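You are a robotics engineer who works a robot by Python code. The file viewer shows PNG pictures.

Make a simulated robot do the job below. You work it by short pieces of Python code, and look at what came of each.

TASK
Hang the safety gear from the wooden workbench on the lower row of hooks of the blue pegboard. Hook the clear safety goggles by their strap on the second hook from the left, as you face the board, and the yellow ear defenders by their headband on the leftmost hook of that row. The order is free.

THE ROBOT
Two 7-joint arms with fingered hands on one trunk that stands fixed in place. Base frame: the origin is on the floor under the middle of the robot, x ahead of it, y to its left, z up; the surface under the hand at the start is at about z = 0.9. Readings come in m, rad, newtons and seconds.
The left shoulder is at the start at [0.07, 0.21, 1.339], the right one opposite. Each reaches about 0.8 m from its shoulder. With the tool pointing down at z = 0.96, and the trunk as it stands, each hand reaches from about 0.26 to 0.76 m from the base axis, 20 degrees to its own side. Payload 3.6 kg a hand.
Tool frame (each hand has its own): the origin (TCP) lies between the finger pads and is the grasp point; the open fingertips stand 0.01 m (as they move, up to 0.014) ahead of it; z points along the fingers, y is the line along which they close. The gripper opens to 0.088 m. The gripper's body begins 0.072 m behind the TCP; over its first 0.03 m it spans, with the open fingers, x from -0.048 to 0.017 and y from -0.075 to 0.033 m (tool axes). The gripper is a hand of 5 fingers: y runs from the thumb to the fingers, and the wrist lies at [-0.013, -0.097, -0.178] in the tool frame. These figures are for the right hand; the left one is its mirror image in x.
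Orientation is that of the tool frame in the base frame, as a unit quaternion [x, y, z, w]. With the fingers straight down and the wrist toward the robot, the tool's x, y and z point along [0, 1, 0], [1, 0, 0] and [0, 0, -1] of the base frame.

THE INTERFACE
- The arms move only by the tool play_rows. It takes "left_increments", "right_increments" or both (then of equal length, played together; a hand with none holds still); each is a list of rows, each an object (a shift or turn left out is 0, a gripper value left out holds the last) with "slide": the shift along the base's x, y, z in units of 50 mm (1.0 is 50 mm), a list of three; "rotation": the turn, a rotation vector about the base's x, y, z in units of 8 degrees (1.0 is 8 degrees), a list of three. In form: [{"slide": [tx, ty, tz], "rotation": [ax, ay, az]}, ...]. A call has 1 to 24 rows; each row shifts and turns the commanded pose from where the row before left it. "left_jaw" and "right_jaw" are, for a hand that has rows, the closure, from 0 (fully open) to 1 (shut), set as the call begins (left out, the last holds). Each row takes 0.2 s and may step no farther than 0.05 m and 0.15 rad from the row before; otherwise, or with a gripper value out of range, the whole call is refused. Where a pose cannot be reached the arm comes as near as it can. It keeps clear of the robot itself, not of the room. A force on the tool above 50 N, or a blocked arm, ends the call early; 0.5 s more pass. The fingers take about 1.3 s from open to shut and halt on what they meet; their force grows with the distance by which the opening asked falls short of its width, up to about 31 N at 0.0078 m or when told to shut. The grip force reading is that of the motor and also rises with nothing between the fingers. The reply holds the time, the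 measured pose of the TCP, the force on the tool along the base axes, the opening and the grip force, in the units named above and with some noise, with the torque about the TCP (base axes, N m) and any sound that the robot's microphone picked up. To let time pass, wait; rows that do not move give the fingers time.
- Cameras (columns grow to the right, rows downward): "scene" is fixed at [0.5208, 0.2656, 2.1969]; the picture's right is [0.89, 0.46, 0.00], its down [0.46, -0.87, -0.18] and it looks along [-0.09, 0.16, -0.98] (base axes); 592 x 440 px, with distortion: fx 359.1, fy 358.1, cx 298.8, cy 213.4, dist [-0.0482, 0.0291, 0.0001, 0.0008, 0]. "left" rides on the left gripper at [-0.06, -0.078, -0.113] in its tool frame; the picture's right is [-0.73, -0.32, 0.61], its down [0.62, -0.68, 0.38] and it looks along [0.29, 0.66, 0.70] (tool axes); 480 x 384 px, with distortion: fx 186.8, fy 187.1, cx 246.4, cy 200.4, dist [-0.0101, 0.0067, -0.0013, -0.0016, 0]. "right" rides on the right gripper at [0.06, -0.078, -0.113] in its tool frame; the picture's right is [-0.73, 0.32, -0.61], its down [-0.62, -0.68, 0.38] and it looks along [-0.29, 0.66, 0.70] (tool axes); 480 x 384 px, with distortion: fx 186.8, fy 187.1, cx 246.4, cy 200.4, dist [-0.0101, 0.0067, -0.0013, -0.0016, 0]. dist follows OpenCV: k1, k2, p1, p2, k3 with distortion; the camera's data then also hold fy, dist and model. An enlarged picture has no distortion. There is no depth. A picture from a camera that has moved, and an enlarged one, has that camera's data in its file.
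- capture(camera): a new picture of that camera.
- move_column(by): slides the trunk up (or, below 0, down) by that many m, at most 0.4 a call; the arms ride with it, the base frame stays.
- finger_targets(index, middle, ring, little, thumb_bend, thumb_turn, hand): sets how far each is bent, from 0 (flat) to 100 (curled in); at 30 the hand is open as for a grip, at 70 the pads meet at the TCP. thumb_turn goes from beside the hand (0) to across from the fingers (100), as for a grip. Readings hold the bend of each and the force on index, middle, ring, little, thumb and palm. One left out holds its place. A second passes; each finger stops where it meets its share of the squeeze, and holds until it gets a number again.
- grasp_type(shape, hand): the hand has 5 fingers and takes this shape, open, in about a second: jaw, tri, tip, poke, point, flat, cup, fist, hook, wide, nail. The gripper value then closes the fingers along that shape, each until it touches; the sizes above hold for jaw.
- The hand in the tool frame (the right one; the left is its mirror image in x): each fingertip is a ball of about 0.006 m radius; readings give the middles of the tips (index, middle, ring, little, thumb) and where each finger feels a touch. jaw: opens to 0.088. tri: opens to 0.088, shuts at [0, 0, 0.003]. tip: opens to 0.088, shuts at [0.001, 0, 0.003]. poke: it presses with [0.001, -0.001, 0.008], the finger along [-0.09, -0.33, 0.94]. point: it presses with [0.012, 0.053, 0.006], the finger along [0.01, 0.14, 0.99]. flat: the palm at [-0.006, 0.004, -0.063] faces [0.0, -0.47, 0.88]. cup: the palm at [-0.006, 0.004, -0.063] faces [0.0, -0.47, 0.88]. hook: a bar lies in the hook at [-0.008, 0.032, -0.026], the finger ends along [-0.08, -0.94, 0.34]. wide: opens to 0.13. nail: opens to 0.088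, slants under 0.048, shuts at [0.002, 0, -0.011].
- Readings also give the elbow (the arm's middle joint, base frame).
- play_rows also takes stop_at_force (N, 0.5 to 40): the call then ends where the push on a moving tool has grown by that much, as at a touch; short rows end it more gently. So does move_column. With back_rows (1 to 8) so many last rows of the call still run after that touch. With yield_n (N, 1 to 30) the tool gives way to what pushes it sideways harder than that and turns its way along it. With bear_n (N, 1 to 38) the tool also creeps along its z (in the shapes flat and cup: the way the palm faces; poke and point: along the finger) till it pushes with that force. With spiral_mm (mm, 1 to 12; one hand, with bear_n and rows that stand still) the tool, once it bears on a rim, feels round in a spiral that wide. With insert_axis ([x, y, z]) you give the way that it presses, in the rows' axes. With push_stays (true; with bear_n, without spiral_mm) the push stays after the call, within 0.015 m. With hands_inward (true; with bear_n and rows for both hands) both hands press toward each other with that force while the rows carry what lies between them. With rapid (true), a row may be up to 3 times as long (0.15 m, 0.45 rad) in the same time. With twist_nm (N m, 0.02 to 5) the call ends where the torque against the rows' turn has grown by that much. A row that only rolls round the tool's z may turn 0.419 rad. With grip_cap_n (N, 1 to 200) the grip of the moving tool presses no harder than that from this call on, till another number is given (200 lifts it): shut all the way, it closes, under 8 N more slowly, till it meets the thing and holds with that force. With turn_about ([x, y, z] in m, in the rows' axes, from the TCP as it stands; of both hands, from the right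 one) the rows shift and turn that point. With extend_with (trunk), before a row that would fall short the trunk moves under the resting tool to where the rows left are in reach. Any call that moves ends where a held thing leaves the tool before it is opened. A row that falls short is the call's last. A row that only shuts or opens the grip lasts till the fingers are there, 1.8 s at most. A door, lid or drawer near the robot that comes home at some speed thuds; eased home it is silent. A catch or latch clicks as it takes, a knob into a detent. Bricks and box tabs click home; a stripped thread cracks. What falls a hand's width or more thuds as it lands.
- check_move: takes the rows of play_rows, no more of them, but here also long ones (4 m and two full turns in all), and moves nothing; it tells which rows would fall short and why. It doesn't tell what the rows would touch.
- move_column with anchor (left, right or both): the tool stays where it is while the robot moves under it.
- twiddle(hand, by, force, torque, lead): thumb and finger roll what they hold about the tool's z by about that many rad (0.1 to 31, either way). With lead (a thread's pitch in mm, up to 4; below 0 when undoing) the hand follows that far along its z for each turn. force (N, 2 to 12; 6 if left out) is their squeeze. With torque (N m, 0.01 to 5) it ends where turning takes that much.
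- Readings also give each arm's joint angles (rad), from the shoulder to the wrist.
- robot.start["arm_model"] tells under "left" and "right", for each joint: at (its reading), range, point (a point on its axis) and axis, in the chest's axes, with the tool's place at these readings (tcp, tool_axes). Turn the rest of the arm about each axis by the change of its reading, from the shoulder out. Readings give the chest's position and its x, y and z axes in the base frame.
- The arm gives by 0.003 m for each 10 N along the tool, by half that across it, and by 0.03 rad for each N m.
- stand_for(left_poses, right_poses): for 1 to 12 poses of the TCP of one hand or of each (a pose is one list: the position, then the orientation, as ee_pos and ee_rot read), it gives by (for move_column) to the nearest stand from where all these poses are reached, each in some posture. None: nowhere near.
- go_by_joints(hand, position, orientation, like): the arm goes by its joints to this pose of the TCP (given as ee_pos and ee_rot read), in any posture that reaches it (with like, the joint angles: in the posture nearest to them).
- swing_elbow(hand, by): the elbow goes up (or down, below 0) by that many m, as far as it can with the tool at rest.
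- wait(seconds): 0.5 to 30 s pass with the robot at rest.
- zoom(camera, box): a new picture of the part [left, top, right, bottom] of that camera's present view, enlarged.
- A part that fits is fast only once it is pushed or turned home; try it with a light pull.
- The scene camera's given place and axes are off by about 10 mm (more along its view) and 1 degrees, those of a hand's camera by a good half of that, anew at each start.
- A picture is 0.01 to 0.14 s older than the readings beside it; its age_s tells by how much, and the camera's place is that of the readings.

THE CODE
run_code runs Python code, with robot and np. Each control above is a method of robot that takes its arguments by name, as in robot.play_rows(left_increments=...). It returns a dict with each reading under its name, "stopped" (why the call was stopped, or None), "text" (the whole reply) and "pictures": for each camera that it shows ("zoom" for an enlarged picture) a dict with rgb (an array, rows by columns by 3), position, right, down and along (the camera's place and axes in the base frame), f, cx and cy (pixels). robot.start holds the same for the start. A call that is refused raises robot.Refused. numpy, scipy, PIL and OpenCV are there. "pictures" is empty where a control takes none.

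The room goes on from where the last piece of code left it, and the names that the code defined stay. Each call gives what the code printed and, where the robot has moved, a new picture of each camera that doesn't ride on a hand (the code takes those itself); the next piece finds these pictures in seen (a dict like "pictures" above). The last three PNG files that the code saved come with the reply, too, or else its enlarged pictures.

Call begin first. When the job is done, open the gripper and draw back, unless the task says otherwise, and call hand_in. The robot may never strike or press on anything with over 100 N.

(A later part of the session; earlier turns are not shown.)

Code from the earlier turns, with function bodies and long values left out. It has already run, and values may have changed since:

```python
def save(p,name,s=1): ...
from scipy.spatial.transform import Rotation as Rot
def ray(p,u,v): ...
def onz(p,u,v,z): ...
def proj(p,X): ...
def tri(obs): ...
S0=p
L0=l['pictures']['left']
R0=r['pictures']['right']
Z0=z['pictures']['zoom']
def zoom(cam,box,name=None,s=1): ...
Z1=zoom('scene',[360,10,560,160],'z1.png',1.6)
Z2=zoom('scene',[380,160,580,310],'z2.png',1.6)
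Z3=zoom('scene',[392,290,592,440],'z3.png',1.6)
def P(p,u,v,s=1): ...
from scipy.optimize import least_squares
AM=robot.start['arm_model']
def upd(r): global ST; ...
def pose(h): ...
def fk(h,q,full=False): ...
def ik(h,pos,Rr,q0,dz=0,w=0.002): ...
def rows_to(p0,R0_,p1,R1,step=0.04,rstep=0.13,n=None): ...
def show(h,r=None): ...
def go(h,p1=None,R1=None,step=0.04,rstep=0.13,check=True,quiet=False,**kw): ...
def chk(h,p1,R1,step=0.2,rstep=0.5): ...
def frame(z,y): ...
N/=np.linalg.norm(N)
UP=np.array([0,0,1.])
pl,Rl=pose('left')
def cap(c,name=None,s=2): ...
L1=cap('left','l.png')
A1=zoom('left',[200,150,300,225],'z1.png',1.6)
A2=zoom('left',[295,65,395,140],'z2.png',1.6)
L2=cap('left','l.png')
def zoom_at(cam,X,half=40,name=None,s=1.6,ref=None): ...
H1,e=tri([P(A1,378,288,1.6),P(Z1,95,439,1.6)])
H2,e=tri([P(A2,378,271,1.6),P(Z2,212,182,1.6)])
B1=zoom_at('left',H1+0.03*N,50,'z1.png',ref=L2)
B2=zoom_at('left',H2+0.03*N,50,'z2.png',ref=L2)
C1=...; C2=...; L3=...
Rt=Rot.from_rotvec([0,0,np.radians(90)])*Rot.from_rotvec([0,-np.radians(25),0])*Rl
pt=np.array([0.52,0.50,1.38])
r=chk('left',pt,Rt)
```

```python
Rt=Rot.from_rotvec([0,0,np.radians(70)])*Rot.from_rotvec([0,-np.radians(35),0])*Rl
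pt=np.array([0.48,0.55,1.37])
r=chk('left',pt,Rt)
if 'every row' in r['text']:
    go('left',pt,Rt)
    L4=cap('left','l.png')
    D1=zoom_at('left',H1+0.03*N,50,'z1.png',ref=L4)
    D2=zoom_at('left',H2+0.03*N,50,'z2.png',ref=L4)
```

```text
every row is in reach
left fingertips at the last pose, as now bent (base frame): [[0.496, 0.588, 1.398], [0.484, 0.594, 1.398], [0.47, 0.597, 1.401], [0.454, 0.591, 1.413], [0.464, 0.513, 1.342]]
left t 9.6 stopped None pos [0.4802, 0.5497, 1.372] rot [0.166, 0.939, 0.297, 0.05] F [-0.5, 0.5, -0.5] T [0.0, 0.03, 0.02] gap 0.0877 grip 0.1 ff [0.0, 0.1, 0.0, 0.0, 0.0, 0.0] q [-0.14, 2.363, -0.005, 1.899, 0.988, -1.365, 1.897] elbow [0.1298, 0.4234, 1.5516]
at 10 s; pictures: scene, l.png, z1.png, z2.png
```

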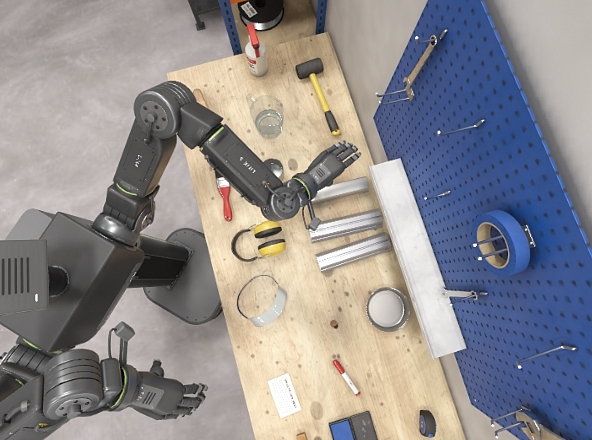

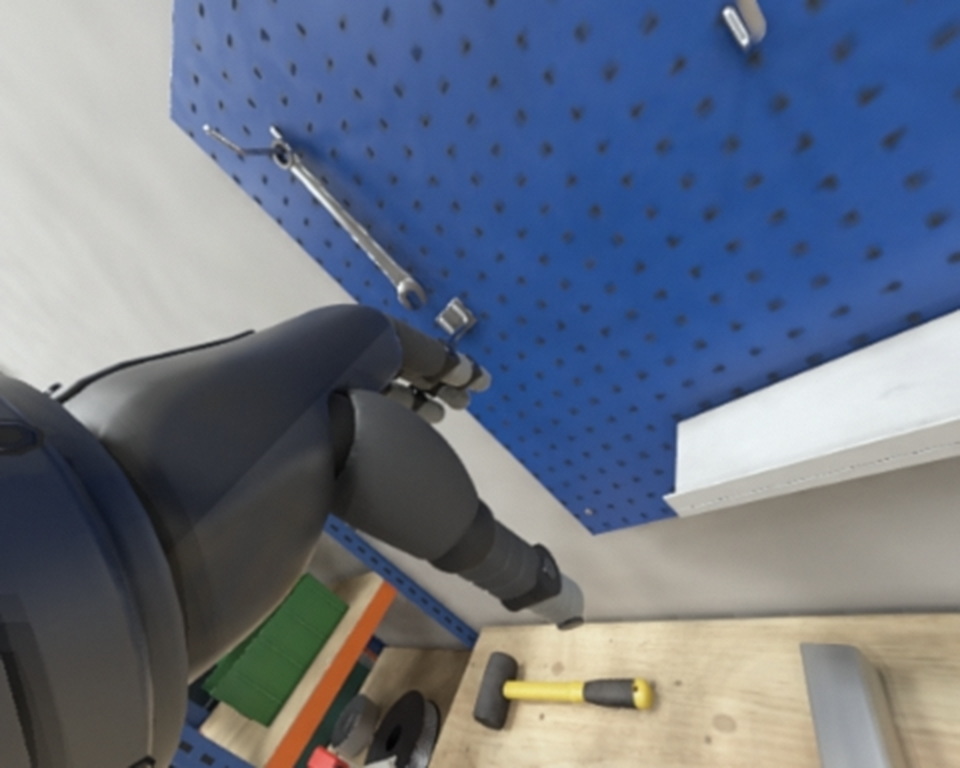

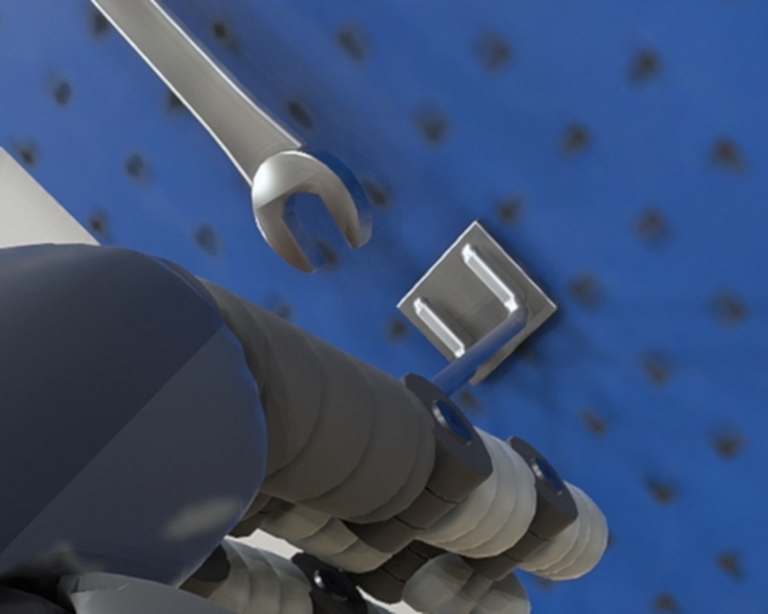

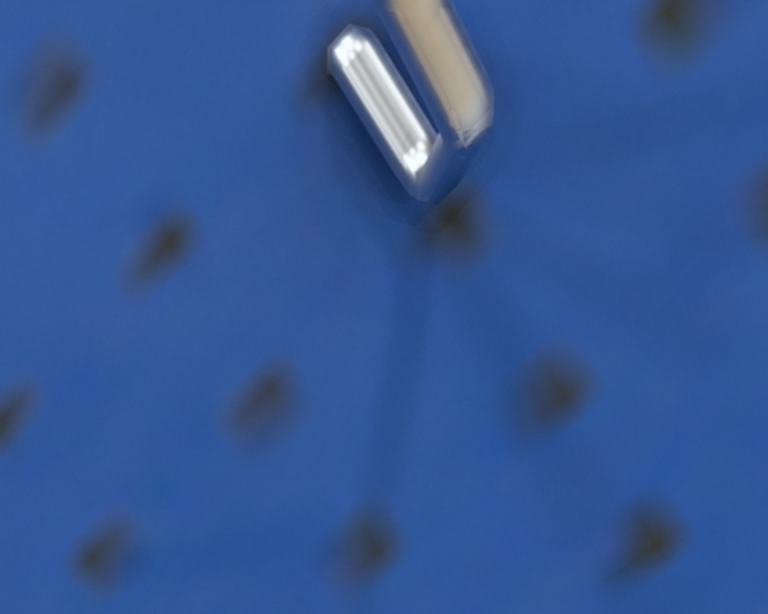

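```python
Rd=frame([0,0,-1],[1,0,0])
Rt=Rd
pt=np.array([0.33,0.33,1.16])
r=chk('left',pt,Rt,0.1,0.3)
if 'every row' in r['text']:
    go('left',pt,Rt)
    L5=cap('left','l.png')
```

```text
left hand would fall short: row 4, 5 (row 4: joint 4 at its end (1 is at the shoulder); short by 0.047 m and 0.175 rad; the last pose is in reach with the trunk moved by -0.15 m; with extend_with the robot looks for a place from which the rows are in reach)
left fingertips at the last pose, as now bent (base frame): [[0.376, 0.326, 1.158], [0.377, 0.34, 1.157], [0.377, 0.354, 1.16], [0.375, 0.367, 1.176], [0.277, 0.331, 1.159]]
at 10 s; pictures: scene
```

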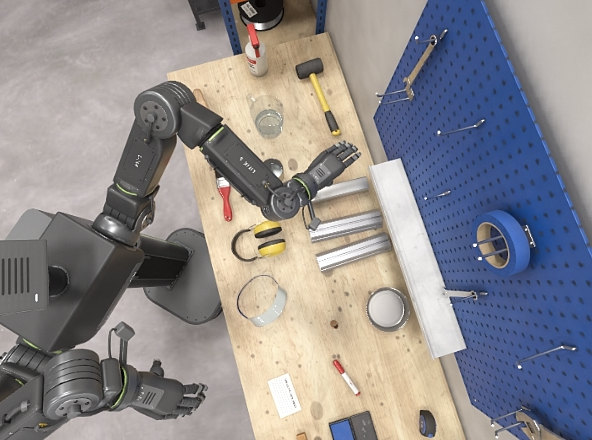

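```python
def yaw(a): return Rot.from_rotvec([0,0,np.radians(a)])
Rt=yaw(-40)*Rd
pt=np.array([0.36,0.40,1.16])
r=chk('left',pt,Rt,0.1,0.3)
if 'every row' in r['text']:
    go('left',pt,Rt)
    L5=cap('left','l.png')
```

```text
every row is in reach
left fingertips at the last pose, as now bent (base frame): [[0.391, 0.366, 1.158], [0.401, 0.376, 1.157], [0.41, 0.386, 1.16], [0.417, 0.398, 1.176], [0.319, 0.433, 1.159]]
left t 14.1 stopped None pos [0.358, 0.4002, 1.1596] rot [0.905, 0.426, -0.003, 0.001] F [-0.4, 0.8, 0.0] T [-0.04, -0.01, -0.03] gap 0.0877 grip 0.0 ff [0.0, 0.1, 0.0, 0.0, 0.1, 0.0] q [-0.089, 2.466, -0.719, 2.124, 0.471, 0.513, 1.161] elbow [0.1115, 0.4186, 1.5639]
at 14 s; pictures: scene, l.png
```

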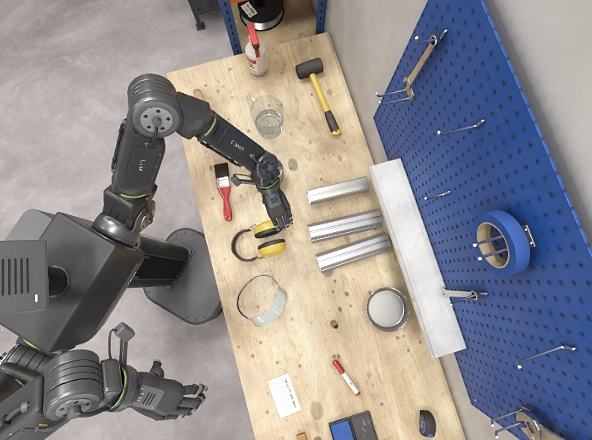

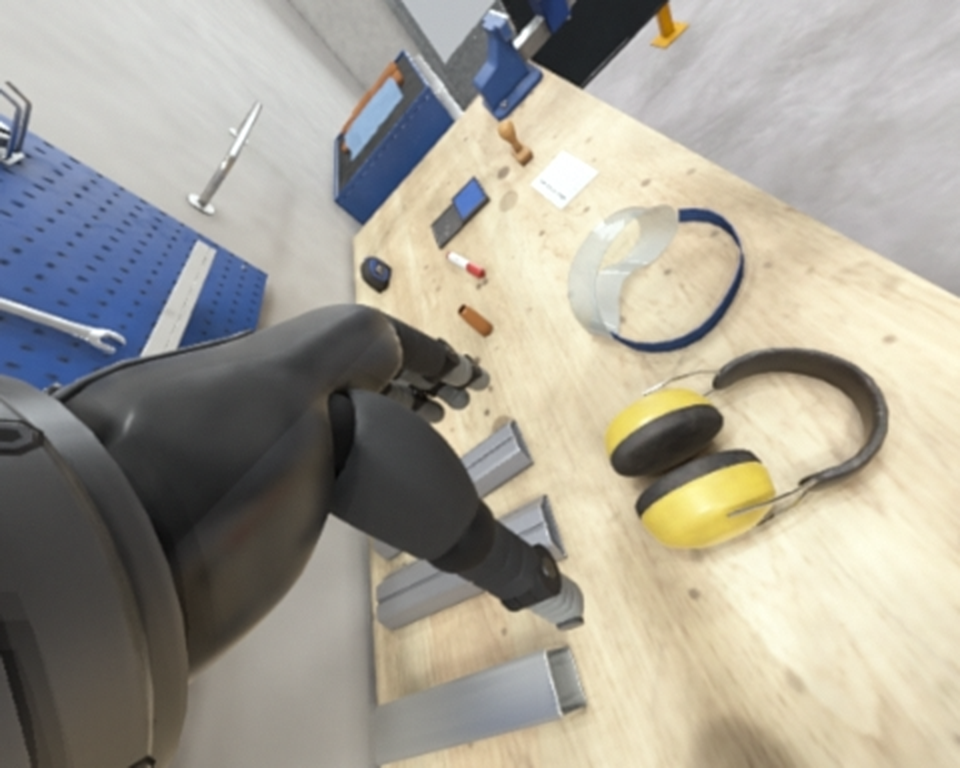

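```python
E1=zoom('left',[295,160,455,288],'z1.png',2)
E2=zoom('left',[270,85,390,181],'z2.png',2)
E3=zoom('scene',[222,258,302,338],'z3.png',1.6)
```

```text
at 14 s; pictures: z1.png, z2.png, z3.png
```

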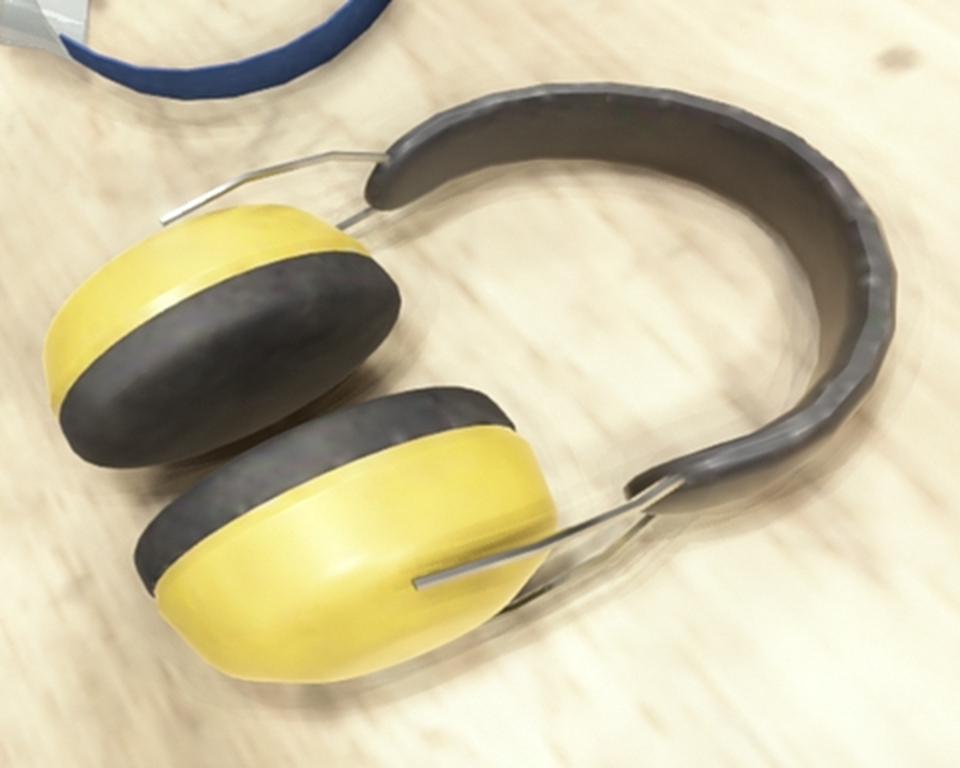

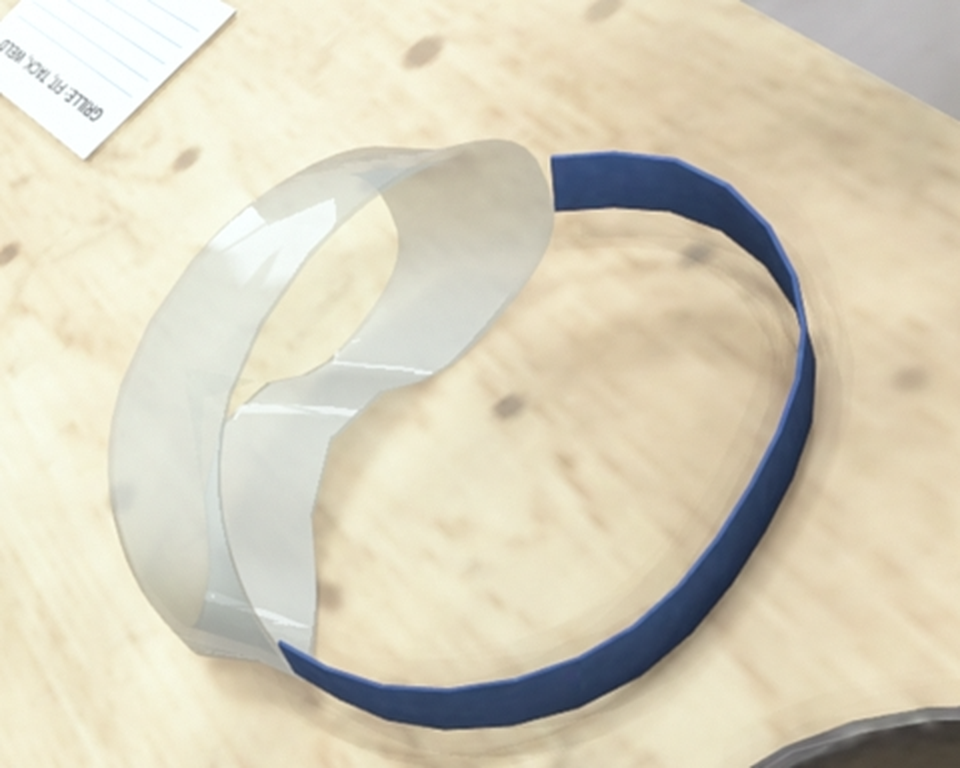

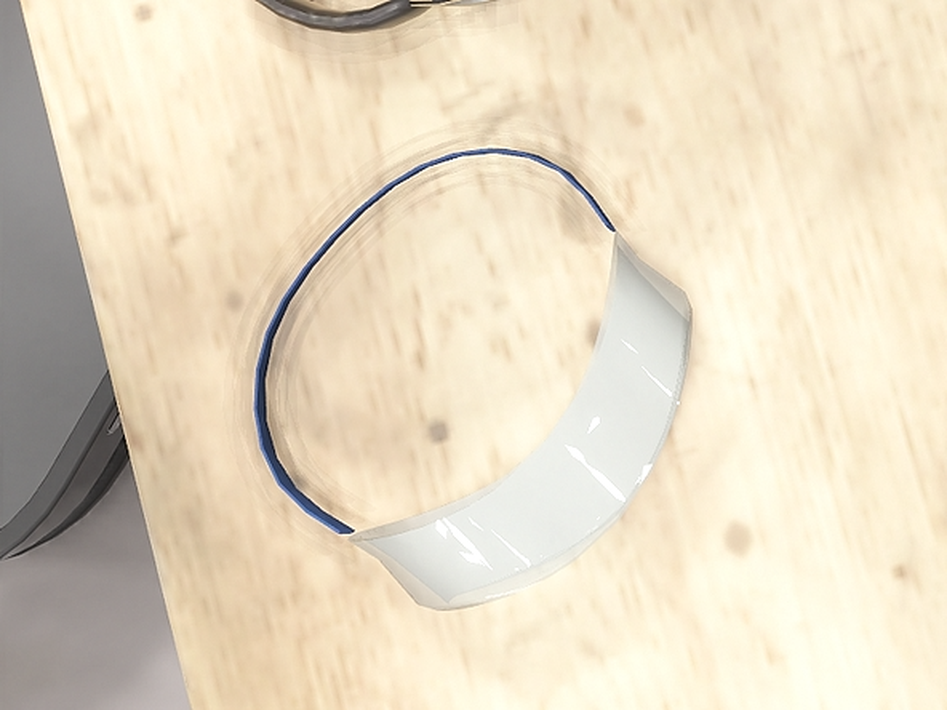

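```python
Rt=yaw(-100)*Rd
pt=np.array([0.50,0.30,1.14])
r=chk('left',pt,Rt,0.1,0.3)
if 'every row' in r['text']:
    go('left',pt,Rt)
    L6=cap('left','l.png')
```

```text
every row is in reach
left fingertips at the last pose, as now bent (base frame): [[0.486, 0.252, 1.137], [0.499, 0.249, 1.137], [0.513, 0.246, 1.14], [0.526, 0.246, 1.156], [0.508, 0.349, 1.138]]
left t 16.6 stopped None pos [0.5014, 0.2985, 1.1384] rot [0.996, -0.089, 0.003, 0.001] F [0.2, -0.2, 0.3] T [0.02, 0.0, 0.01] gap 0.0877 grip 0.1 ff [0.0, 0.1, 0.1, 0.1, 0.0, 0.1] q [-0.911, 2.417, 0.309, 1.417, -0.12, 1.127, 1.166] elbow [0.2728, 0.4075, 1.4616]
at 17 s; pictures: scene, l.png
```

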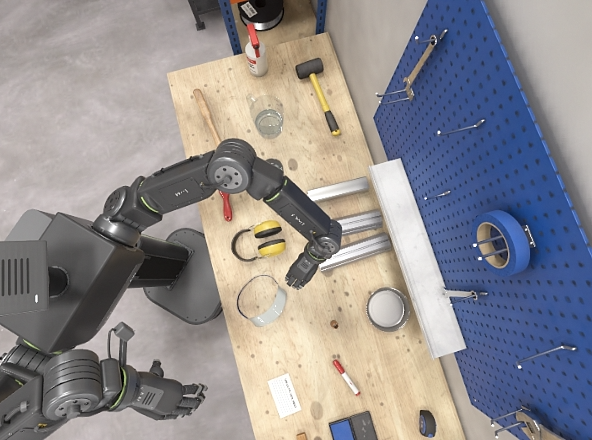

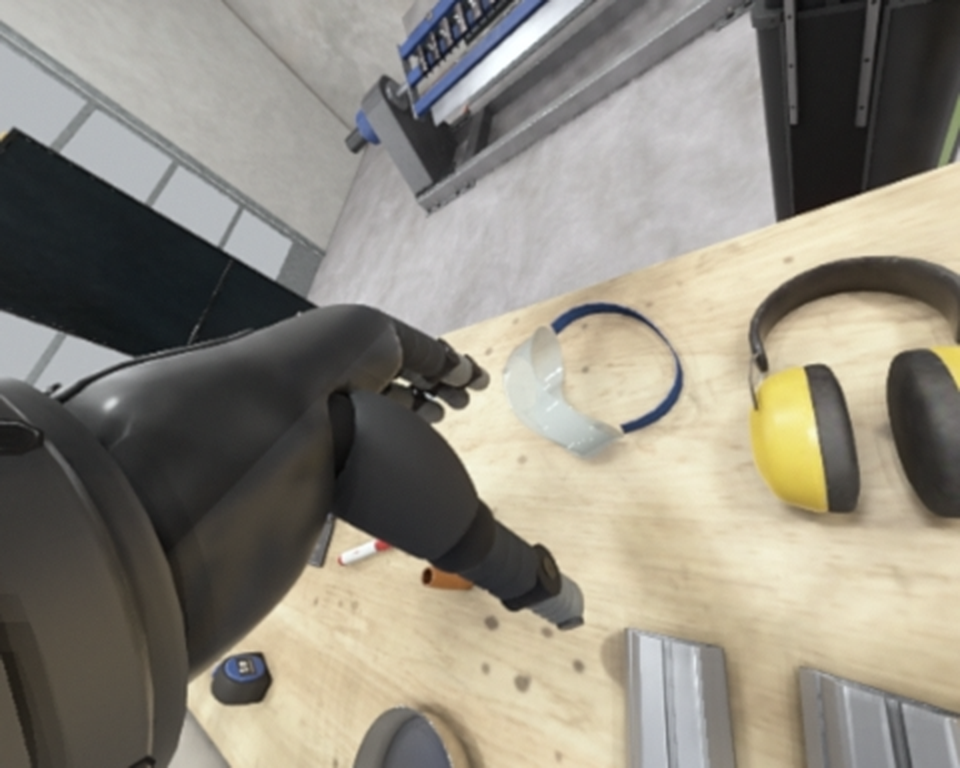

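```python
F1=zoom('left',[320,120,480,270],'z1.png',2)
F2=zoom('left',[240,135,360,235],'z2.png',2)
F3=zoom('scene',[222,208,302,272],'z3.png',1.6)
```

```text
at 17 s; pictures: z1.png, z2.png, z3.png
```

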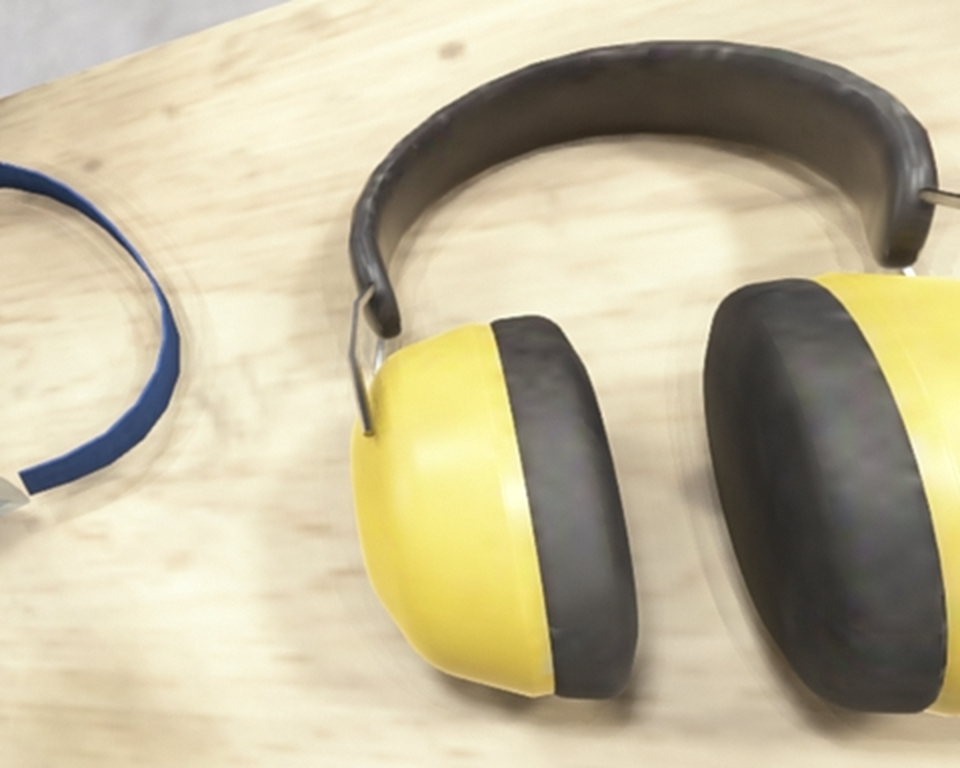

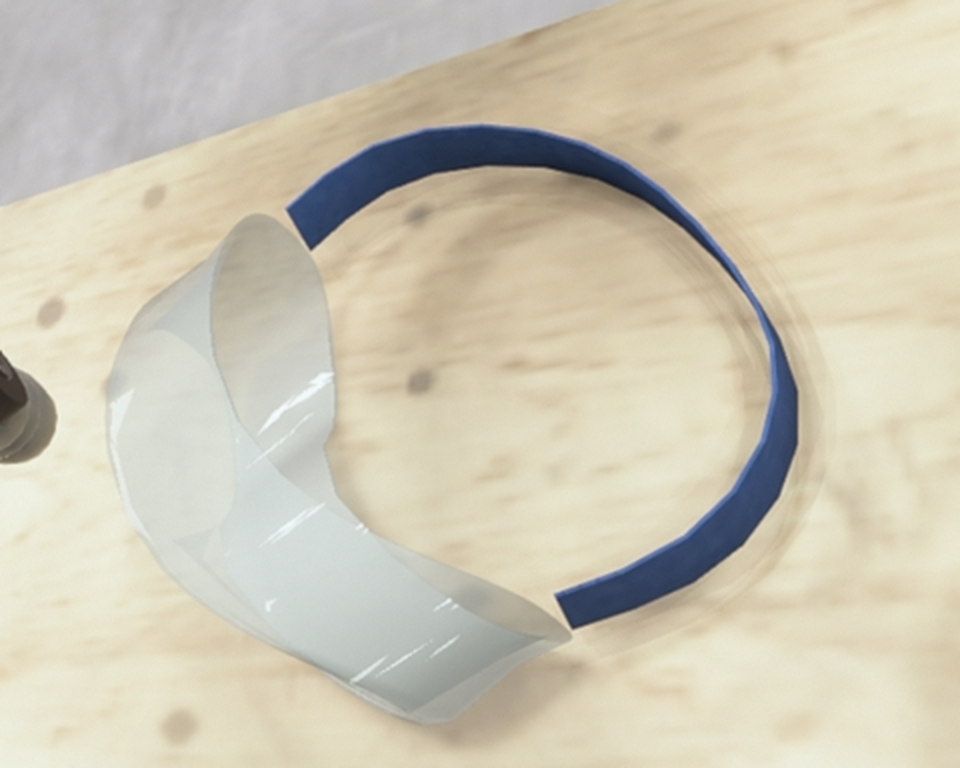

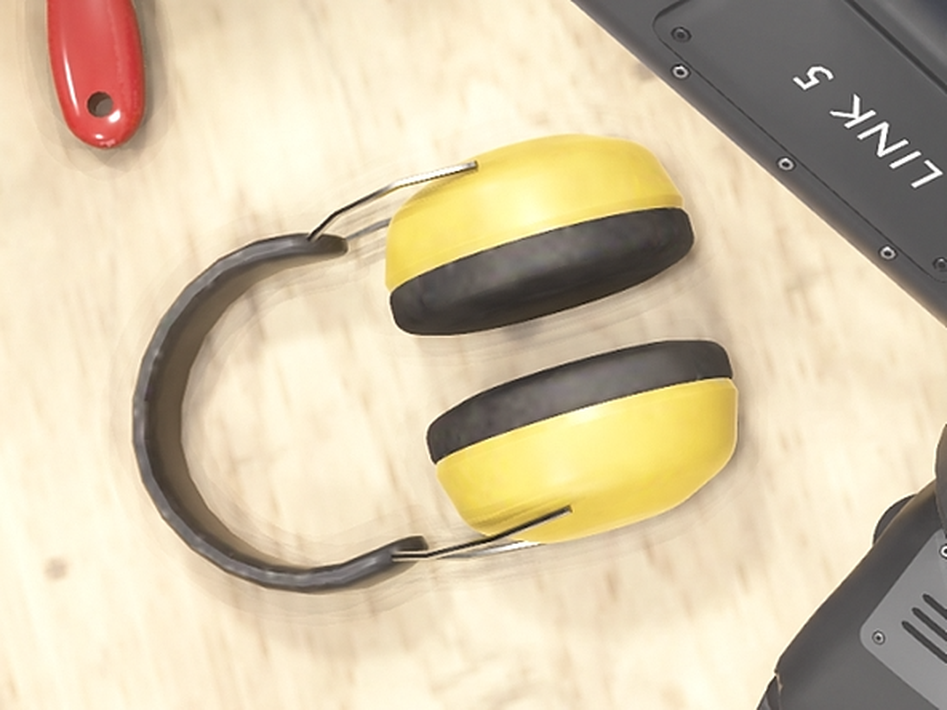

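```python
for p_ in [S0,Z0,Z1,Z2,Z3,E3,F3]: p_['cam']='scene'
for p_ in [L0,L1,L2,L3,L4,L5,L6,A1,A2,B1,B2,C1,C2,D1,D2,E1,E2,F1,F2]: p_['cam']='left'
R0['cam']='right'
OBS={
'pl_tr':[P(A1,405,206,1.6),P(D1,476,221,1.6),P(Z1,256,407,1.6)],
'pl_tl':[P(A1,328,276,1.6),P(D1,397,306,1.6),P(B1,213,486,1.6),P(Z1,246,372,1.6)],
'pl_br':[P(A1,462,266,1.6),P(D1,557,307,1.6),P(B1,497,443,1.6),P(C1,563,258,1.6)],
'h1r_tip':[P(A1,378,288,1.6),P(B1,378,254,1.6),P(Z1,95,439,1.6)],
'h1l_tip':[P(B1,221,428,1.6),P(Z1,81,401,1.6)],
'h1r_bend':[P(A1,422,323,1.6),P(B1,463,408,1.6),P(Z1,102,451,1.6)],
'h1r_root':[P(A1,437,272,1.6),P(D1,517,311,1.6),P(B1,440,452,1.6),P(Z1,232,421,1.6)],
'h2_tip':[P(A2,378,271,1.6),P(Z2,212,182,1.6)],
'h2_bend':[P(A2,404,333,1.6),P(C2,418,431,1.6),P(D2,470,122,1.6),P(Z2,218,187,1.6)],
'h2_roottop':[P(A2,300,305,1.6),P(C2,378,307,1.6),P(D2,350,47,1.6),P(Z2,325,151,1.6)],
'h2_root':[P(A2,343,357,1.6),P(C2,436,375,1.6),P(D2,425,175,1.6),P(Z2,303,163,1.6)],
'BLs':[P(Z1,86,521,1.6),P(L0,427,595,2),P(L1,598,520,2),P(L2,717,436,2),P(L3,457,684,2),P(L4,588,511,2)],
'BL':[P(Z1,63,515,1.6),P(L0,438,608,2),P(L1,602,544,2),P(L2,714,471,2),P(L3,465,707,2),P(L4,593,534,2)],
'TLs':[P(L1,311,231,2),P(L3,47,363,2)],
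'BRs':[P(Z3,394,521,1.6),P(R0,432,191,2),P(L0,549,195,2)],
'BR':[P(Z3,378,540,1.6),P(R0,432,207,2),P(L5,256,330,2)],
'wrench_end':[P(A1,338,217,1.6),P(B1,254,277,1.6),P(D1,358,246,1.6)],
'h3_tip':[P(Z2,334,679,1.6),P(L0,444,199,2),P(L3,840,45,2)],
'sRt':[P(E2,552,157,2),P(F2,287,209,2),P(E3,351,533,1.6)],
'sRb':[P(E2,555,211,2),P(F2,310,249,2)],
'sLt':[P(E2,281,642,2),P(F2,556,595,2),P(E3,613,230,1.6)],
'sLb':[P(E2,295,674,2),P(F2,572,629,2)],
'k1':[P(E2,509,406,2),P(F2,420,381,2),P(E3,438,432,1.6)],
'k2':[P(E2,909,378,2),P(F2,667,131,2),P(E3,234,301,1.6)],
'k3':[P(E2,423,51,2),P(F2,50,312,2)],
'k4':[P(E1,898,57,2),P(F1,452,48,2),P(F3,55,568,1.6)],
'k5':[P(F2,178,724,2),P(E3,738,538,1.6)],
'weR':[P(E1,164,221,2),P(F1,369,433,2),P(F3,569,510,1.6)],
'weL':[P(E1,416,584,2),P(F3,475,165,1.6)],
'wrR':[P(E1,388,157,2),P(F1,372,289,2),P(F3,394,556,1.6)],
'wrL':[P(E1,681,481,2),P(F1,922,196,2),P(F3,310,238,1.6)],
'copper':[P(Z0,489,402),P(R0,288,355,2),P(L0,699,333,2),P(L5,463,310,2),P(L6,427,577,2)],
'brush':[P(F3,99,104,1.6),P(L0,886,669,2)],
'shelfR':[P(Z3,197,329,1.6),P(R0,383,175,2)],
}
CAL={c:np.zeros(6) for c in ['scene','left','right']}
def corr(p,cal=None):
    cal=(cal or CAL)[p['cam']]
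    M=np.stack([p['right'],p['down'],p['along']],1)
    q=dict(p); q['position']=p['position']+M@cal[:3]
    M2=M@Rot.from_rotvec(cal[3:]).as_matrix()
    q['right'],q['down'],q['along']=M2.T
    return q
def ctri(obs): return tri([(corr(p),u,v) for p,u,v in obs])
def BA():
    global CAL
    def un(x): return {'scene':x[:6],'left':x[6:12],'right':x[12:]}
    def f(x):
        cal=un(x); res=[]
        for k,obs in OBS.items():
            o2=[(corr(p,cal),u,v) for p,u,v in obs]
            X,_=tri(o2)
            for (p,u,v) in o2:
                o,d=ray(p,u,v); e=(X-o)-d*((X-o)@d); dist=np.linalg.norm(X-o)
                sig=np.hypot(0.0012 if p['cam']!='scene' else 0.0005,dist*(1.0/p['f']))
                if p['cam']!='scene': sig=np.hypot(sig,dist*0.003)
                res+=list(e/sig)
        pri=np.r_[[0.01,0.01,0.015],[0.017]*3,[0.005]*3,[0.01]*3,[0.005]*3,[0.01]*3]
        return np.r_[res,x/pri]
    s=least_squares(f,np.r_[CAL['scene'],CAL['left'],CAL['right']],loss='soft_l1',x_scale=0.01)
    CAL=un(s.x); print(CAL,s.cost)
BA()
PT={}
for k,o in OBS.items():
    PT[k],e=ctri(o); print(k,PT[k],e)
```

```text
{'scene': array([-0.0044, -0.0046,  0.0006, -0.0051, -0.0031, -0.0212]), 'left': array([-0.0025,  0.0003,  0.0023, -0.0096,  0.0031,  0.0055]), 'right': array([-0.0016,  0.0005,  0.0022, -0.0075, -0.0091, -0.0087])} 91.29042973109247
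pl_tr [0.5485 0.7594 1.439 ] [0.0005, 0.0005, 0.0008]
pl_tl [0.5263 0.7812 1.4386] [0.0039, 0.0032, 0.004, 0.0106]
pl_br [0.5482 0.7579 1.4121] [0.0002, 0.001, 0.0009, 0.0004]
h1r_tip [0.486  0.7056 1.4386] [0.0008, 0.0002, 0.0007]
h1l_tip [0.4703 0.7208 1.4389] [0.0001, 0.0001]
h1r_bend [0.4917 0.7116 1.4209] [0.0011, 0.0002, 0.001]
h1r_root [0.5413 0.7609 1.4173] [0.0008, 0.0002, 0.001, 0.0001]
h2_tip [0.6741 0.5513 1.4367] [0.0005, 0.0005]
h2_bend [0.6814 0.5577 1.4185] [0.0003, 0.001, 0.0012, 0.0001]
h2_roottop [0.7146 0.5909 1.4355] [0.0006, 0.0013, 0.0014, 0.0005]
h2_root [0.7122 0.5887 1.417 ] [0.0006, 0.0012, 0.0008, 0.0004]
BLs [0.4959 0.8113 1.1602] [0.0001, 0.0021, 0.0003, 0.0012, 0.0008, 0.0008]
BL [0.48   0.8266 1.1232] [0.0007, 0.0013, 0.0008, 0.0008, 0.0012, 0.001]
TLs [0.4977 0.8122 1.7001] [0.0005, 0.0005]
BRs [1.0999 0.2096 1.1513] [0.0011, 0.0042, 0.005]
BR [1.1529 0.2286 1.079 ] [0.0416, 0.0288, 0.0671]
wrench_end [0.5242 0.755  1.4537] [0.0002, 0.0006, 0.0007]
h3_tip [0.8175 0.3726 1.4374] [0.0004, 0.0013, 0.0011]
sRt [0.4269 0.0665 0.9446] [0.0018, 0.0011, 0.0029]
sRb [0.4293 0.0652 0.9248] [0.0004, 0.0004]
sLt [0.4599 0.2151 0.9414] [0.0003, 0.0013, 0.0016]
sLb [0.4622 0.2153 0.9247] [0.0001, 0.0001]
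k1 [0.4375 0.1107 0.8985] [0.0001, 0.0004, 0.0003]
k2 [0.3398 0.1156 0.8995] [0.0001, 0.0001, 0.0002]
k3 [ 0.5053 -0.044   0.8973] [0.0002, 0.0002]
k4 [0.2479 0.1972 0.8999] [0.0001, 0.0002, 0.0002]
k5 [0.5625 0.1333 0.9012] [0.0002, 0.0002]
weR [0.3919 0.2929 0.9702] [0.0003, 0.0003, 0.0]
weL [0.3128 0.3724 0.9697] [0.0001, 0.0001]
wrR [0.3478 0.254  0.9391] [0.0006, 0.0005, 0.0004]
wrL [0.273  0.3289 0.9383] [0.0001, 0.0002, 0.0001]
copper [0.699  0.1885 0.959 ] [0.0005, 0.0023, 0.0006, 0.0008, 0.0024]
brush [0.1914 0.3348 0.9359] [0.001, 0.001]
shelfR [0.9286 0.2521 1.2071] [0.0007, 0.0007]
at 17 s; pictures: none, as the robot has not moved
```

```python
OBS['pl_tl']=OBS['pl_tl'][:3]; OBS['BR']=OBS['BR'][:2]
BA()
for k,o in OBS.items():
    PT[k],e=ctri(o)
d=PT['BRs']-PT['BLs']; d[2]=0; d/=np.linalg.norm(d); LEFT=-d; N=np.cross(LEFT,UP); print('N',N,np.degrees(np.arctan2(N[1],N[0])))
def B(X): X=np.array(X); return np.array([X@N,X@LEFT,X[2]])
def W(b): return b[0]*N+b[1]*LEFT+b[2]*UP
for k in OBS: print(k,PT[k],B(PT[k]))
def curve_tri(viewA,ptsA,viewB,ptsB,sA,sB):
    # for each pt in A find the best match along polyline B
    out=[]
    ptsB=np.array(ptsB,float); t=np.linspace(0,len(ptsB)-1,300)
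    from scipy.interpolate import CubicSpline
    dense=CubicSpline(np.arange(len(ptsB)),ptsB)(t)
    for u,v in ptsA:
        best=None
        for uu,vv in dense:
            X,e=ctri([P(viewA,u,v,sA),P(viewB,uu,vv,sB)])
            if 0.9<X[2]<0.99 and (best is None or e[0]<best[1]): best=(X,e[0])
        out.append(best)
    return out
bandF3=[(300,239),(262,244),(220,268),(178,305),(150,360),(141,420),(150,480),(185,540),(240,575),(300,582),(350,574),(385,558)]
bandE1=[(675,470),(740,452),(800,420),(850,372),(876,310),(866,230),(826,170),(750,120),(660,96),(560,91),(480,106),(420,135),(392,157)]
bandF1=[(922,190),(920,150),(885,105),(820,72),(720,52),(620,53),(520,78),(440,122),(385,175),(362,230),(368,275),(376,292)]
for a,b,c in zip(bandF3,curve_tri(F3,bandF3,E1,bandE1,1.6,2),curve_tri(F3,bandF3,F1,bandF1,1.6,2)): print(a,b,c)
```

```text
{'scene': array([-0.0034, -0.0052,  0.0018, -0.0057, -0.0039, -0.0206]), 'left': array([-0.0024,  0.0007,  0.0021, -0.009 ,  0.0027,  0.0039]), 'right': array([-0.0013,  0.0015, -0.0006, -0.0018, -0.0059, -0.0062])} 14.244768606156265
N [ 0.7077  0.7065 -0.    ] 44.954670016595095
pl_tr [0.5483 0.7592 1.439 ] [0.9245 0.1498 1.439 ]
pl_tl [0.5228 0.783  1.4396] [0.9232 0.1847 1.4396]
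pl_br [0.5479 0.7577 1.412 ] [0.9231 0.1491 1.412 ]
h1r_tip [0.4861 0.7056 1.4385] [0.8425 0.1559 1.4385]
h1l_tip [0.4705 0.7208 1.4388] [0.8423 0.1777 1.4388]
h1r_bend [0.4917 0.7116 1.4208] [0.8508 0.1562 1.4208]
h1r_root [0.5411 0.7607 1.4172] [0.9204 0.156  1.4172]
h2_tip [0.674  0.5512 1.4369] [ 0.8664 -0.0862  1.4369]
h2_bend [0.6812 0.5577 1.4185] [ 0.8761 -0.0867  1.4185]
h2_roottop [0.7144 0.5908 1.4357] [ 0.923  -0.0866  1.4357]
h2_root [0.712  0.5886 1.4171] [ 0.9197 -0.0865  1.4171]
BLs [0.4959 0.8112 1.1599] [0.9241 0.2236 1.1599]
BL [0.4801 0.8264 1.123 ] [0.9237 0.2456 1.123 ]
TLs [0.4968 0.8121 1.6998] [0.9254 0.2236 1.6998]
BRs [1.0958 0.2103 1.1579] [ 0.9241 -0.6254  1.1579]
BR [1.1111 0.1935 1.1203] [ 0.923  -0.6481  1.1203]
wrench_end [0.5238 0.7549 1.4537] [0.9041 0.1641 1.4537]
h3_tip [0.8172 0.3728 1.4377] [ 0.8417 -0.3136  1.4377]
sRt [0.4269 0.0668 0.9451] [ 0.3493 -0.2544  0.9451]
sRb [0.4294 0.0653 0.9252] [ 0.35   -0.2572  0.9252]
sLt [0.4599 0.2152 0.9416] [ 0.4775 -0.1726  0.9416]
sLb [0.4622 0.2154 0.9249] [ 0.4793 -0.1741  0.9249]
k1 [0.4375 0.1109 0.899 ] [ 0.3879 -0.2306  0.899 ]
k2 [0.3399 0.1158 0.9   ] [ 0.3223 -0.1582  0.9   ]
k3 [ 0.5055 -0.0437  0.8979] [ 0.3269 -0.3881  0.8979]
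k4 [0.248  0.1973 0.9005] [ 0.3149 -0.0356  0.9005]
k5 [0.5624 0.1334 0.9011] [ 0.4922 -0.303   0.9011]
weR [0.3919 0.2929 0.9702] [ 0.4843 -0.0696  0.9702]
weL [0.3128 0.3724 0.9692] [0.4844 0.0425 0.9692]
wrR [0.3478 0.254  0.9392] [ 0.4256 -0.066   0.9392]
wrL [0.273  0.3289 0.9385] [0.4256 0.0398 0.9385]
copper [0.6996 0.1889 0.96  ] [ 0.6285 -0.3606  0.96  ]
brush [0.1923 0.3344 0.9395] [0.3724 0.1008 0.9395]
shelfR [0.9246 0.252  1.2159] [ 0.8324 -0.475   1.2159]
(300, 239) (array([0.2719, 0.3269, 0.9447]), 0.0001) (array([0.27  , 0.3273, 0.9359]), 0.0)
(262, 244) (array([0.2622, 0.3196, 0.9454]), 0.0) (array([0.2605, 0.3199, 0.9372]), 0.0)
(220, 268) (array([0.2533, 0.3067, 0.94  ]), 0.0001) (array([0.2528, 0.3068, 0.9382]), 0.0001)
(178, 305) (array([0.2472, 0.29  , 0.9385]), 0.0) (array([0.2458, 0.2902, 0.9321]), 0.0001)
(150, 360) (array([0.2478, 0.2706, 0.9359]), 0.0) (array([0.2468, 0.2706, 0.9312]), 0.0)
(141, 420) (array([0.2564, 0.2528, 0.9425]), 0.0) (array([0.2542, 0.2526, 0.9315]), 0.0001)
(150, 480) (array([0.2663, 0.2376, 0.9314]), 0.0001) (array([0.2659, 0.2377, 0.9295]), 0.0002)
(185, 540) (array([0.2851, 0.2265, 0.9281]), 0.0001) (array([0.2849, 0.2265, 0.9261]), 0.0)
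(240, 575) (array([0.3066, 0.2255, 0.9306]), 0.0) (array([0.306 , 0.2255, 0.9275]), 0.0001)
(300, 582) (array([0.3253, 0.2329, 0.9371]), 0.0001) (array([0.3249, 0.2329, 0.9338]), 0.0)
(350, 574) (array([0.3382, 0.2428, 0.939 ]), 0.0) (array([0.3383, 0.2428, 0.9398]), 0.0)
(385, 558) (array([0.3456, 0.2524, 0.9408]), 0.0001) (array([0.3472, 0.2526, 0.9523]), 0.0)
at 17 s; pictures: none, as the robot has not moved
```

```python
strapE3=[(600,210),(560,168),(500,151),(430,163),(360,208),(300,275),(265,350),(256,420),(275,480),(320,518)]
strapF2=[(556,595),(610,577),(680,540),(735,490),(770,425),(774,360),(755,300),(710,238),(650,180),(570,138),(480,126),(410,133),(345,160),(287,209)]
for a,b in zip(strapE3,curve_tri(E3,strapE3,F2,strapF2,1.6,2)): print(a,b)
def conz(p,u,v,z,s=1): 
    _,u,v=P(p,u,v,s); return onz(corr(p),u,v,z)
ga=PT['sLt']-PT['sRt']; ga[2]=0; gl=ga/np.linalg.norm(ga); ga=np.cross(UP,gl); gc=(PT['sLt']+PT['sRt'])/2
print('gl',gl,'ga',ga,gc)
def G(X): return np.array([(X-gc)@ga,(X-gc)@gl,X[2]])
for uv in [(600,335),(555,430),(490,490),(420,520)]: print('face',G(conz(E3,*uv,0.968,1.6)))
for uv in [(690,320),(678,410),(625,505),(540,565),(450,603)]: print('front',G(conz(E3,*uv,0.965,1.6)))
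for uv in [(560,168),(430,163),(330,240),(265,350),(275,480)]: print('strap',G(conz(E3,*uv,0.94,1.6)))
rng=np.random.default_rng(0)
def iks(h,pos,Rr,n=14,dz=0):
    rg=np.array(AM[h]['range']); out=[]
    for i in range(n):
        q,e,er=ik(h,pos,Rr,rng.uniform(rg[:,0],rg[:,1]),dz,w=0.0005)
        if e<0.002 and er<0.01:
            m=np.min(np.minimum(q-rg[:,0],rg[:,1]-q)); el=fk(h,q,True)[2][3]
            out.append((round(m,2),q.round(2),el.round(2)))
    out.sort(key=lambda x:-x[0]); return out
import time;t0=time.time()
for nm,y in [('ydown',-UP),('yup',UP),('yleft',LEFT),('yright',-LEFT)]:
    print(nm); 
    for o in iks('left',W([0.875,-0.086,1.31]),frame(N,y))[:5]: print('  ',o)
for nm,y in [('y=-a',-ga),('y=a',ga)]:
    print(nm)
    for o in iks('left',gc-0.04*ga+[0,0,0.0],frame(-UP,y))[:5]: print('  ',o)
print(time.time()-t0)
```

```text
(600, 210) (array([0.453 , 0.2199, 0.9434]), 0.0001)
(560, 168) (array([0.4313, 0.2263, 0.9394]), 0.0001)
(500, 151) (array([0.4064, 0.2201, 0.9283]), 0.0002)
(430, 163) (array([0.3836, 0.2023, 0.9211]), 0.0)
(360, 208) (array([0.368 , 0.1734, 0.9197]), 0.0002)
(300, 275) (array([0.3596, 0.1391, 0.9164]), 0.0)
(265, 350) (array([0.3633, 0.1085, 0.9257]), 0.0001)
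(256, 420) (array([0.3743, 0.0842, 0.9291]), 0.0)
(275, 480) (array([0.3932, 0.0695, 0.9372]), 0.0001)
(320, 518) (array([0.4163, 0.0669, 0.945 ]), 0.0001)
gl [0.2166 0.9763 0.    ] ga [-0.9763  0.2166  0.    ] [0.4434 0.141  0.9434]
face [-0.0247  0.0455  0.968 ]
face [-0.0354  0.0082  0.968 ]
face [-0.0317 -0.0243  0.968 ]
face [-0.0193 -0.0499  0.968 ]
front [-0.0467  0.0722  0.965 ]
front [-0.0655  0.0442  0.965 ]
front [-0.0737  0.0049  0.965 ]
front [-0.0643 -0.0325  0.965 ]
front [-0.0481 -0.0651  0.965 ]
strap [0.0304 0.0806 0.94  ]
strap [0.0701 0.0483 0.94  ]
strap [0.0794 0.0005 0.94  ]
strap [ 0.0698 -0.047   0.94  ]
strap [ 0.0334 -0.0802  0.94  ]
ydown
   (np.float64(0.28), array([ 1.57, -0.12,  1.32,  1.11,  1.88,  0.89, -0.25]), array([0.38, 0.2 , 1.35]))
   (np.float64(0.19), array([-0.96,  2.36,  0.62,  1.11, -1.86,  0.87,  1.27]), array([0.27, 0.42, 1.45]))
   (np.float64(0.13), array([-0.9 ,  2.44,  0.43,  1.11, -1.73,  0.78,  1.3 ]), array([0.28, 0.4 , 1.47]))
   (np.float64(0.07), array([ 1.32,  0.85, -0.83,  1.11,  0.46, -1.35, -2.31]), array([0.29, 0.43, 1.3 ]))
   (np.float64(0.06), array([-0.86,  2.51,  0.28,  1.11,  1.53, -0.7 , -1.83]), array([0.28, 0.39, 1.48]))
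yup
   (np.float64(0.79), array([ 0.71,  0.54, -0.04,  1.1 ,  1.27,  0.63, -1.09]), array([0.27, 0.37, 1.16]))
   (np.float64(0.78), array([ 0.73,  0.38,  0.23,  1.1 ,  0.87,  0.48, -0.94]), array([0.28, 0.33, 1.15]))
   (np.float64(0.78), array([ 0.73,  0.38,  0.22,  1.1 ,  0.88,  0.48, -0.94]), array([0.28, 0.33, 1.15]))
   (np.float64(0.67), array([ 0.77,  0.27,  0.41,  1.1 ,  0.48,  0.4 , -0.72]), array([0.3 , 0.3 , 1.15]))
   (np.float64(0.47), array([ 0.85,  0.83, -0.65,  1.1 ,  1.8 ,  0.94, -1.11]), array([0.25, 0.42, 1.21]))
yleft
   (np.float64(0.35), array([ 1.12,  0.13,  0.4 ,  0.81,  1.44,  1.07, -0.37]), array([0.36, 0.26, 1.23]))
   (np.float64(0.23), array([ 1.09,  0.23,  0.14,  0.81,  1.7 ,  1.18, -0.37]), array([0.35, 0.29, 1.23]))
   (np.float64(0.19), array([ 1.79, -0.  ,  2.38,  0.81,  2.08, -0.92, -2.67]), array([0.38, 0.23, 1.38]))
   (np.float64(0.18), array([ 1.09,  0.29,  0.  ,  0.81, -1.31, -1.24,  2.78]), array([0.35, 0.3 , 1.23]))
   (np.float64(0.0), array([ 1.13,  0.47, -0.47,  0.81, -0.88, -1.41,  2.87]), array([0.34, 0.34, 1.24]))
yright
   (np.float64(1.17), array([ 1.09,  1.21, -0.95,  1.34,  0.32, -0.23, -0.53]), array([0.19, 0.49, 1.29]))
   (np.float64(0.86), array([ 1.63,  1.26, -1.7 ,  1.34, -0.27, -0.23,  0.32]), array([0.19, 0.49, 1.34]))
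   (np.float64(0.69), array([ 0.75,  0.54,  0.32,  1.34,  0.73, -0.73, -2.  ]), array([0.27, 0.38, 1.17]))
   (np.float64(0.33), array([ 1.99,  0.11,  2.21,  1.34, -0.35, -1.08,  2.57]), array([0.36, 0.27, 1.45]))
   (np.float64(0.17), array([ 0.98,  1.18, -0.79,  1.34, -2.69,  0.25,  2.41]), array([0.2 , 0.49, 1.28]))
y=-a
   (np.float64(0.41), array([ 1.  ,  0.81, -1.6 ,  1.93,  0.4 , -1.01,  1.24]), array([0.27, 0.41, 1.21]))
   (np.float64(0.27), array([ 0.51,  0.71, -0.98,  1.93,  0.34, -1.15,  0.84]), array([0.21, 0.39, 1.13]))
   (np.float64(0.22), array([ 1.57,  0.62, -2.35,  1.93,  0.36, -0.82,  1.82]), array([0.33, 0.37, 1.32]))
   (np.float64(0.1), array([ 0.73,  0.79, -1.27,  1.93, -2.77,  1.08, -2.11]), array([0.24, 0.41, 1.17]))
   (np.float64(0.09), array([ 0.05,  0.05, -0.18,  1.93,  0.07, -1.33, -0.01]), array([0.12, 0.22, 1.03]))
y=a
   (np.float64(0.0), array([ 1.55,  0.05, -2.57,  0.95, -0.62,  1.41,  0.29]), array([0.38, 0.21, 1.31]))
   (np.float64(0.0), array([ 1.55,  0.05, -2.57,  0.95, -0.62,  1.41,  0.29]), array([0.38, 0.21, 1.31]))
   (np.float64(0.0), array([ 1.55,  0.05, -2.57,  0.95, -0.62,  1.41,  0.29]), array([0.38, 0.21, 1.31]))
   (np.float64(0.0), array([ 1.55,  0.05, -2.57,  0.95, -0.62,  1.41,  0.29]), array([0.38, 0.21, 1.31]))
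6.122323751449585
at 17 s; pictures: none, as the robot has not moved
```

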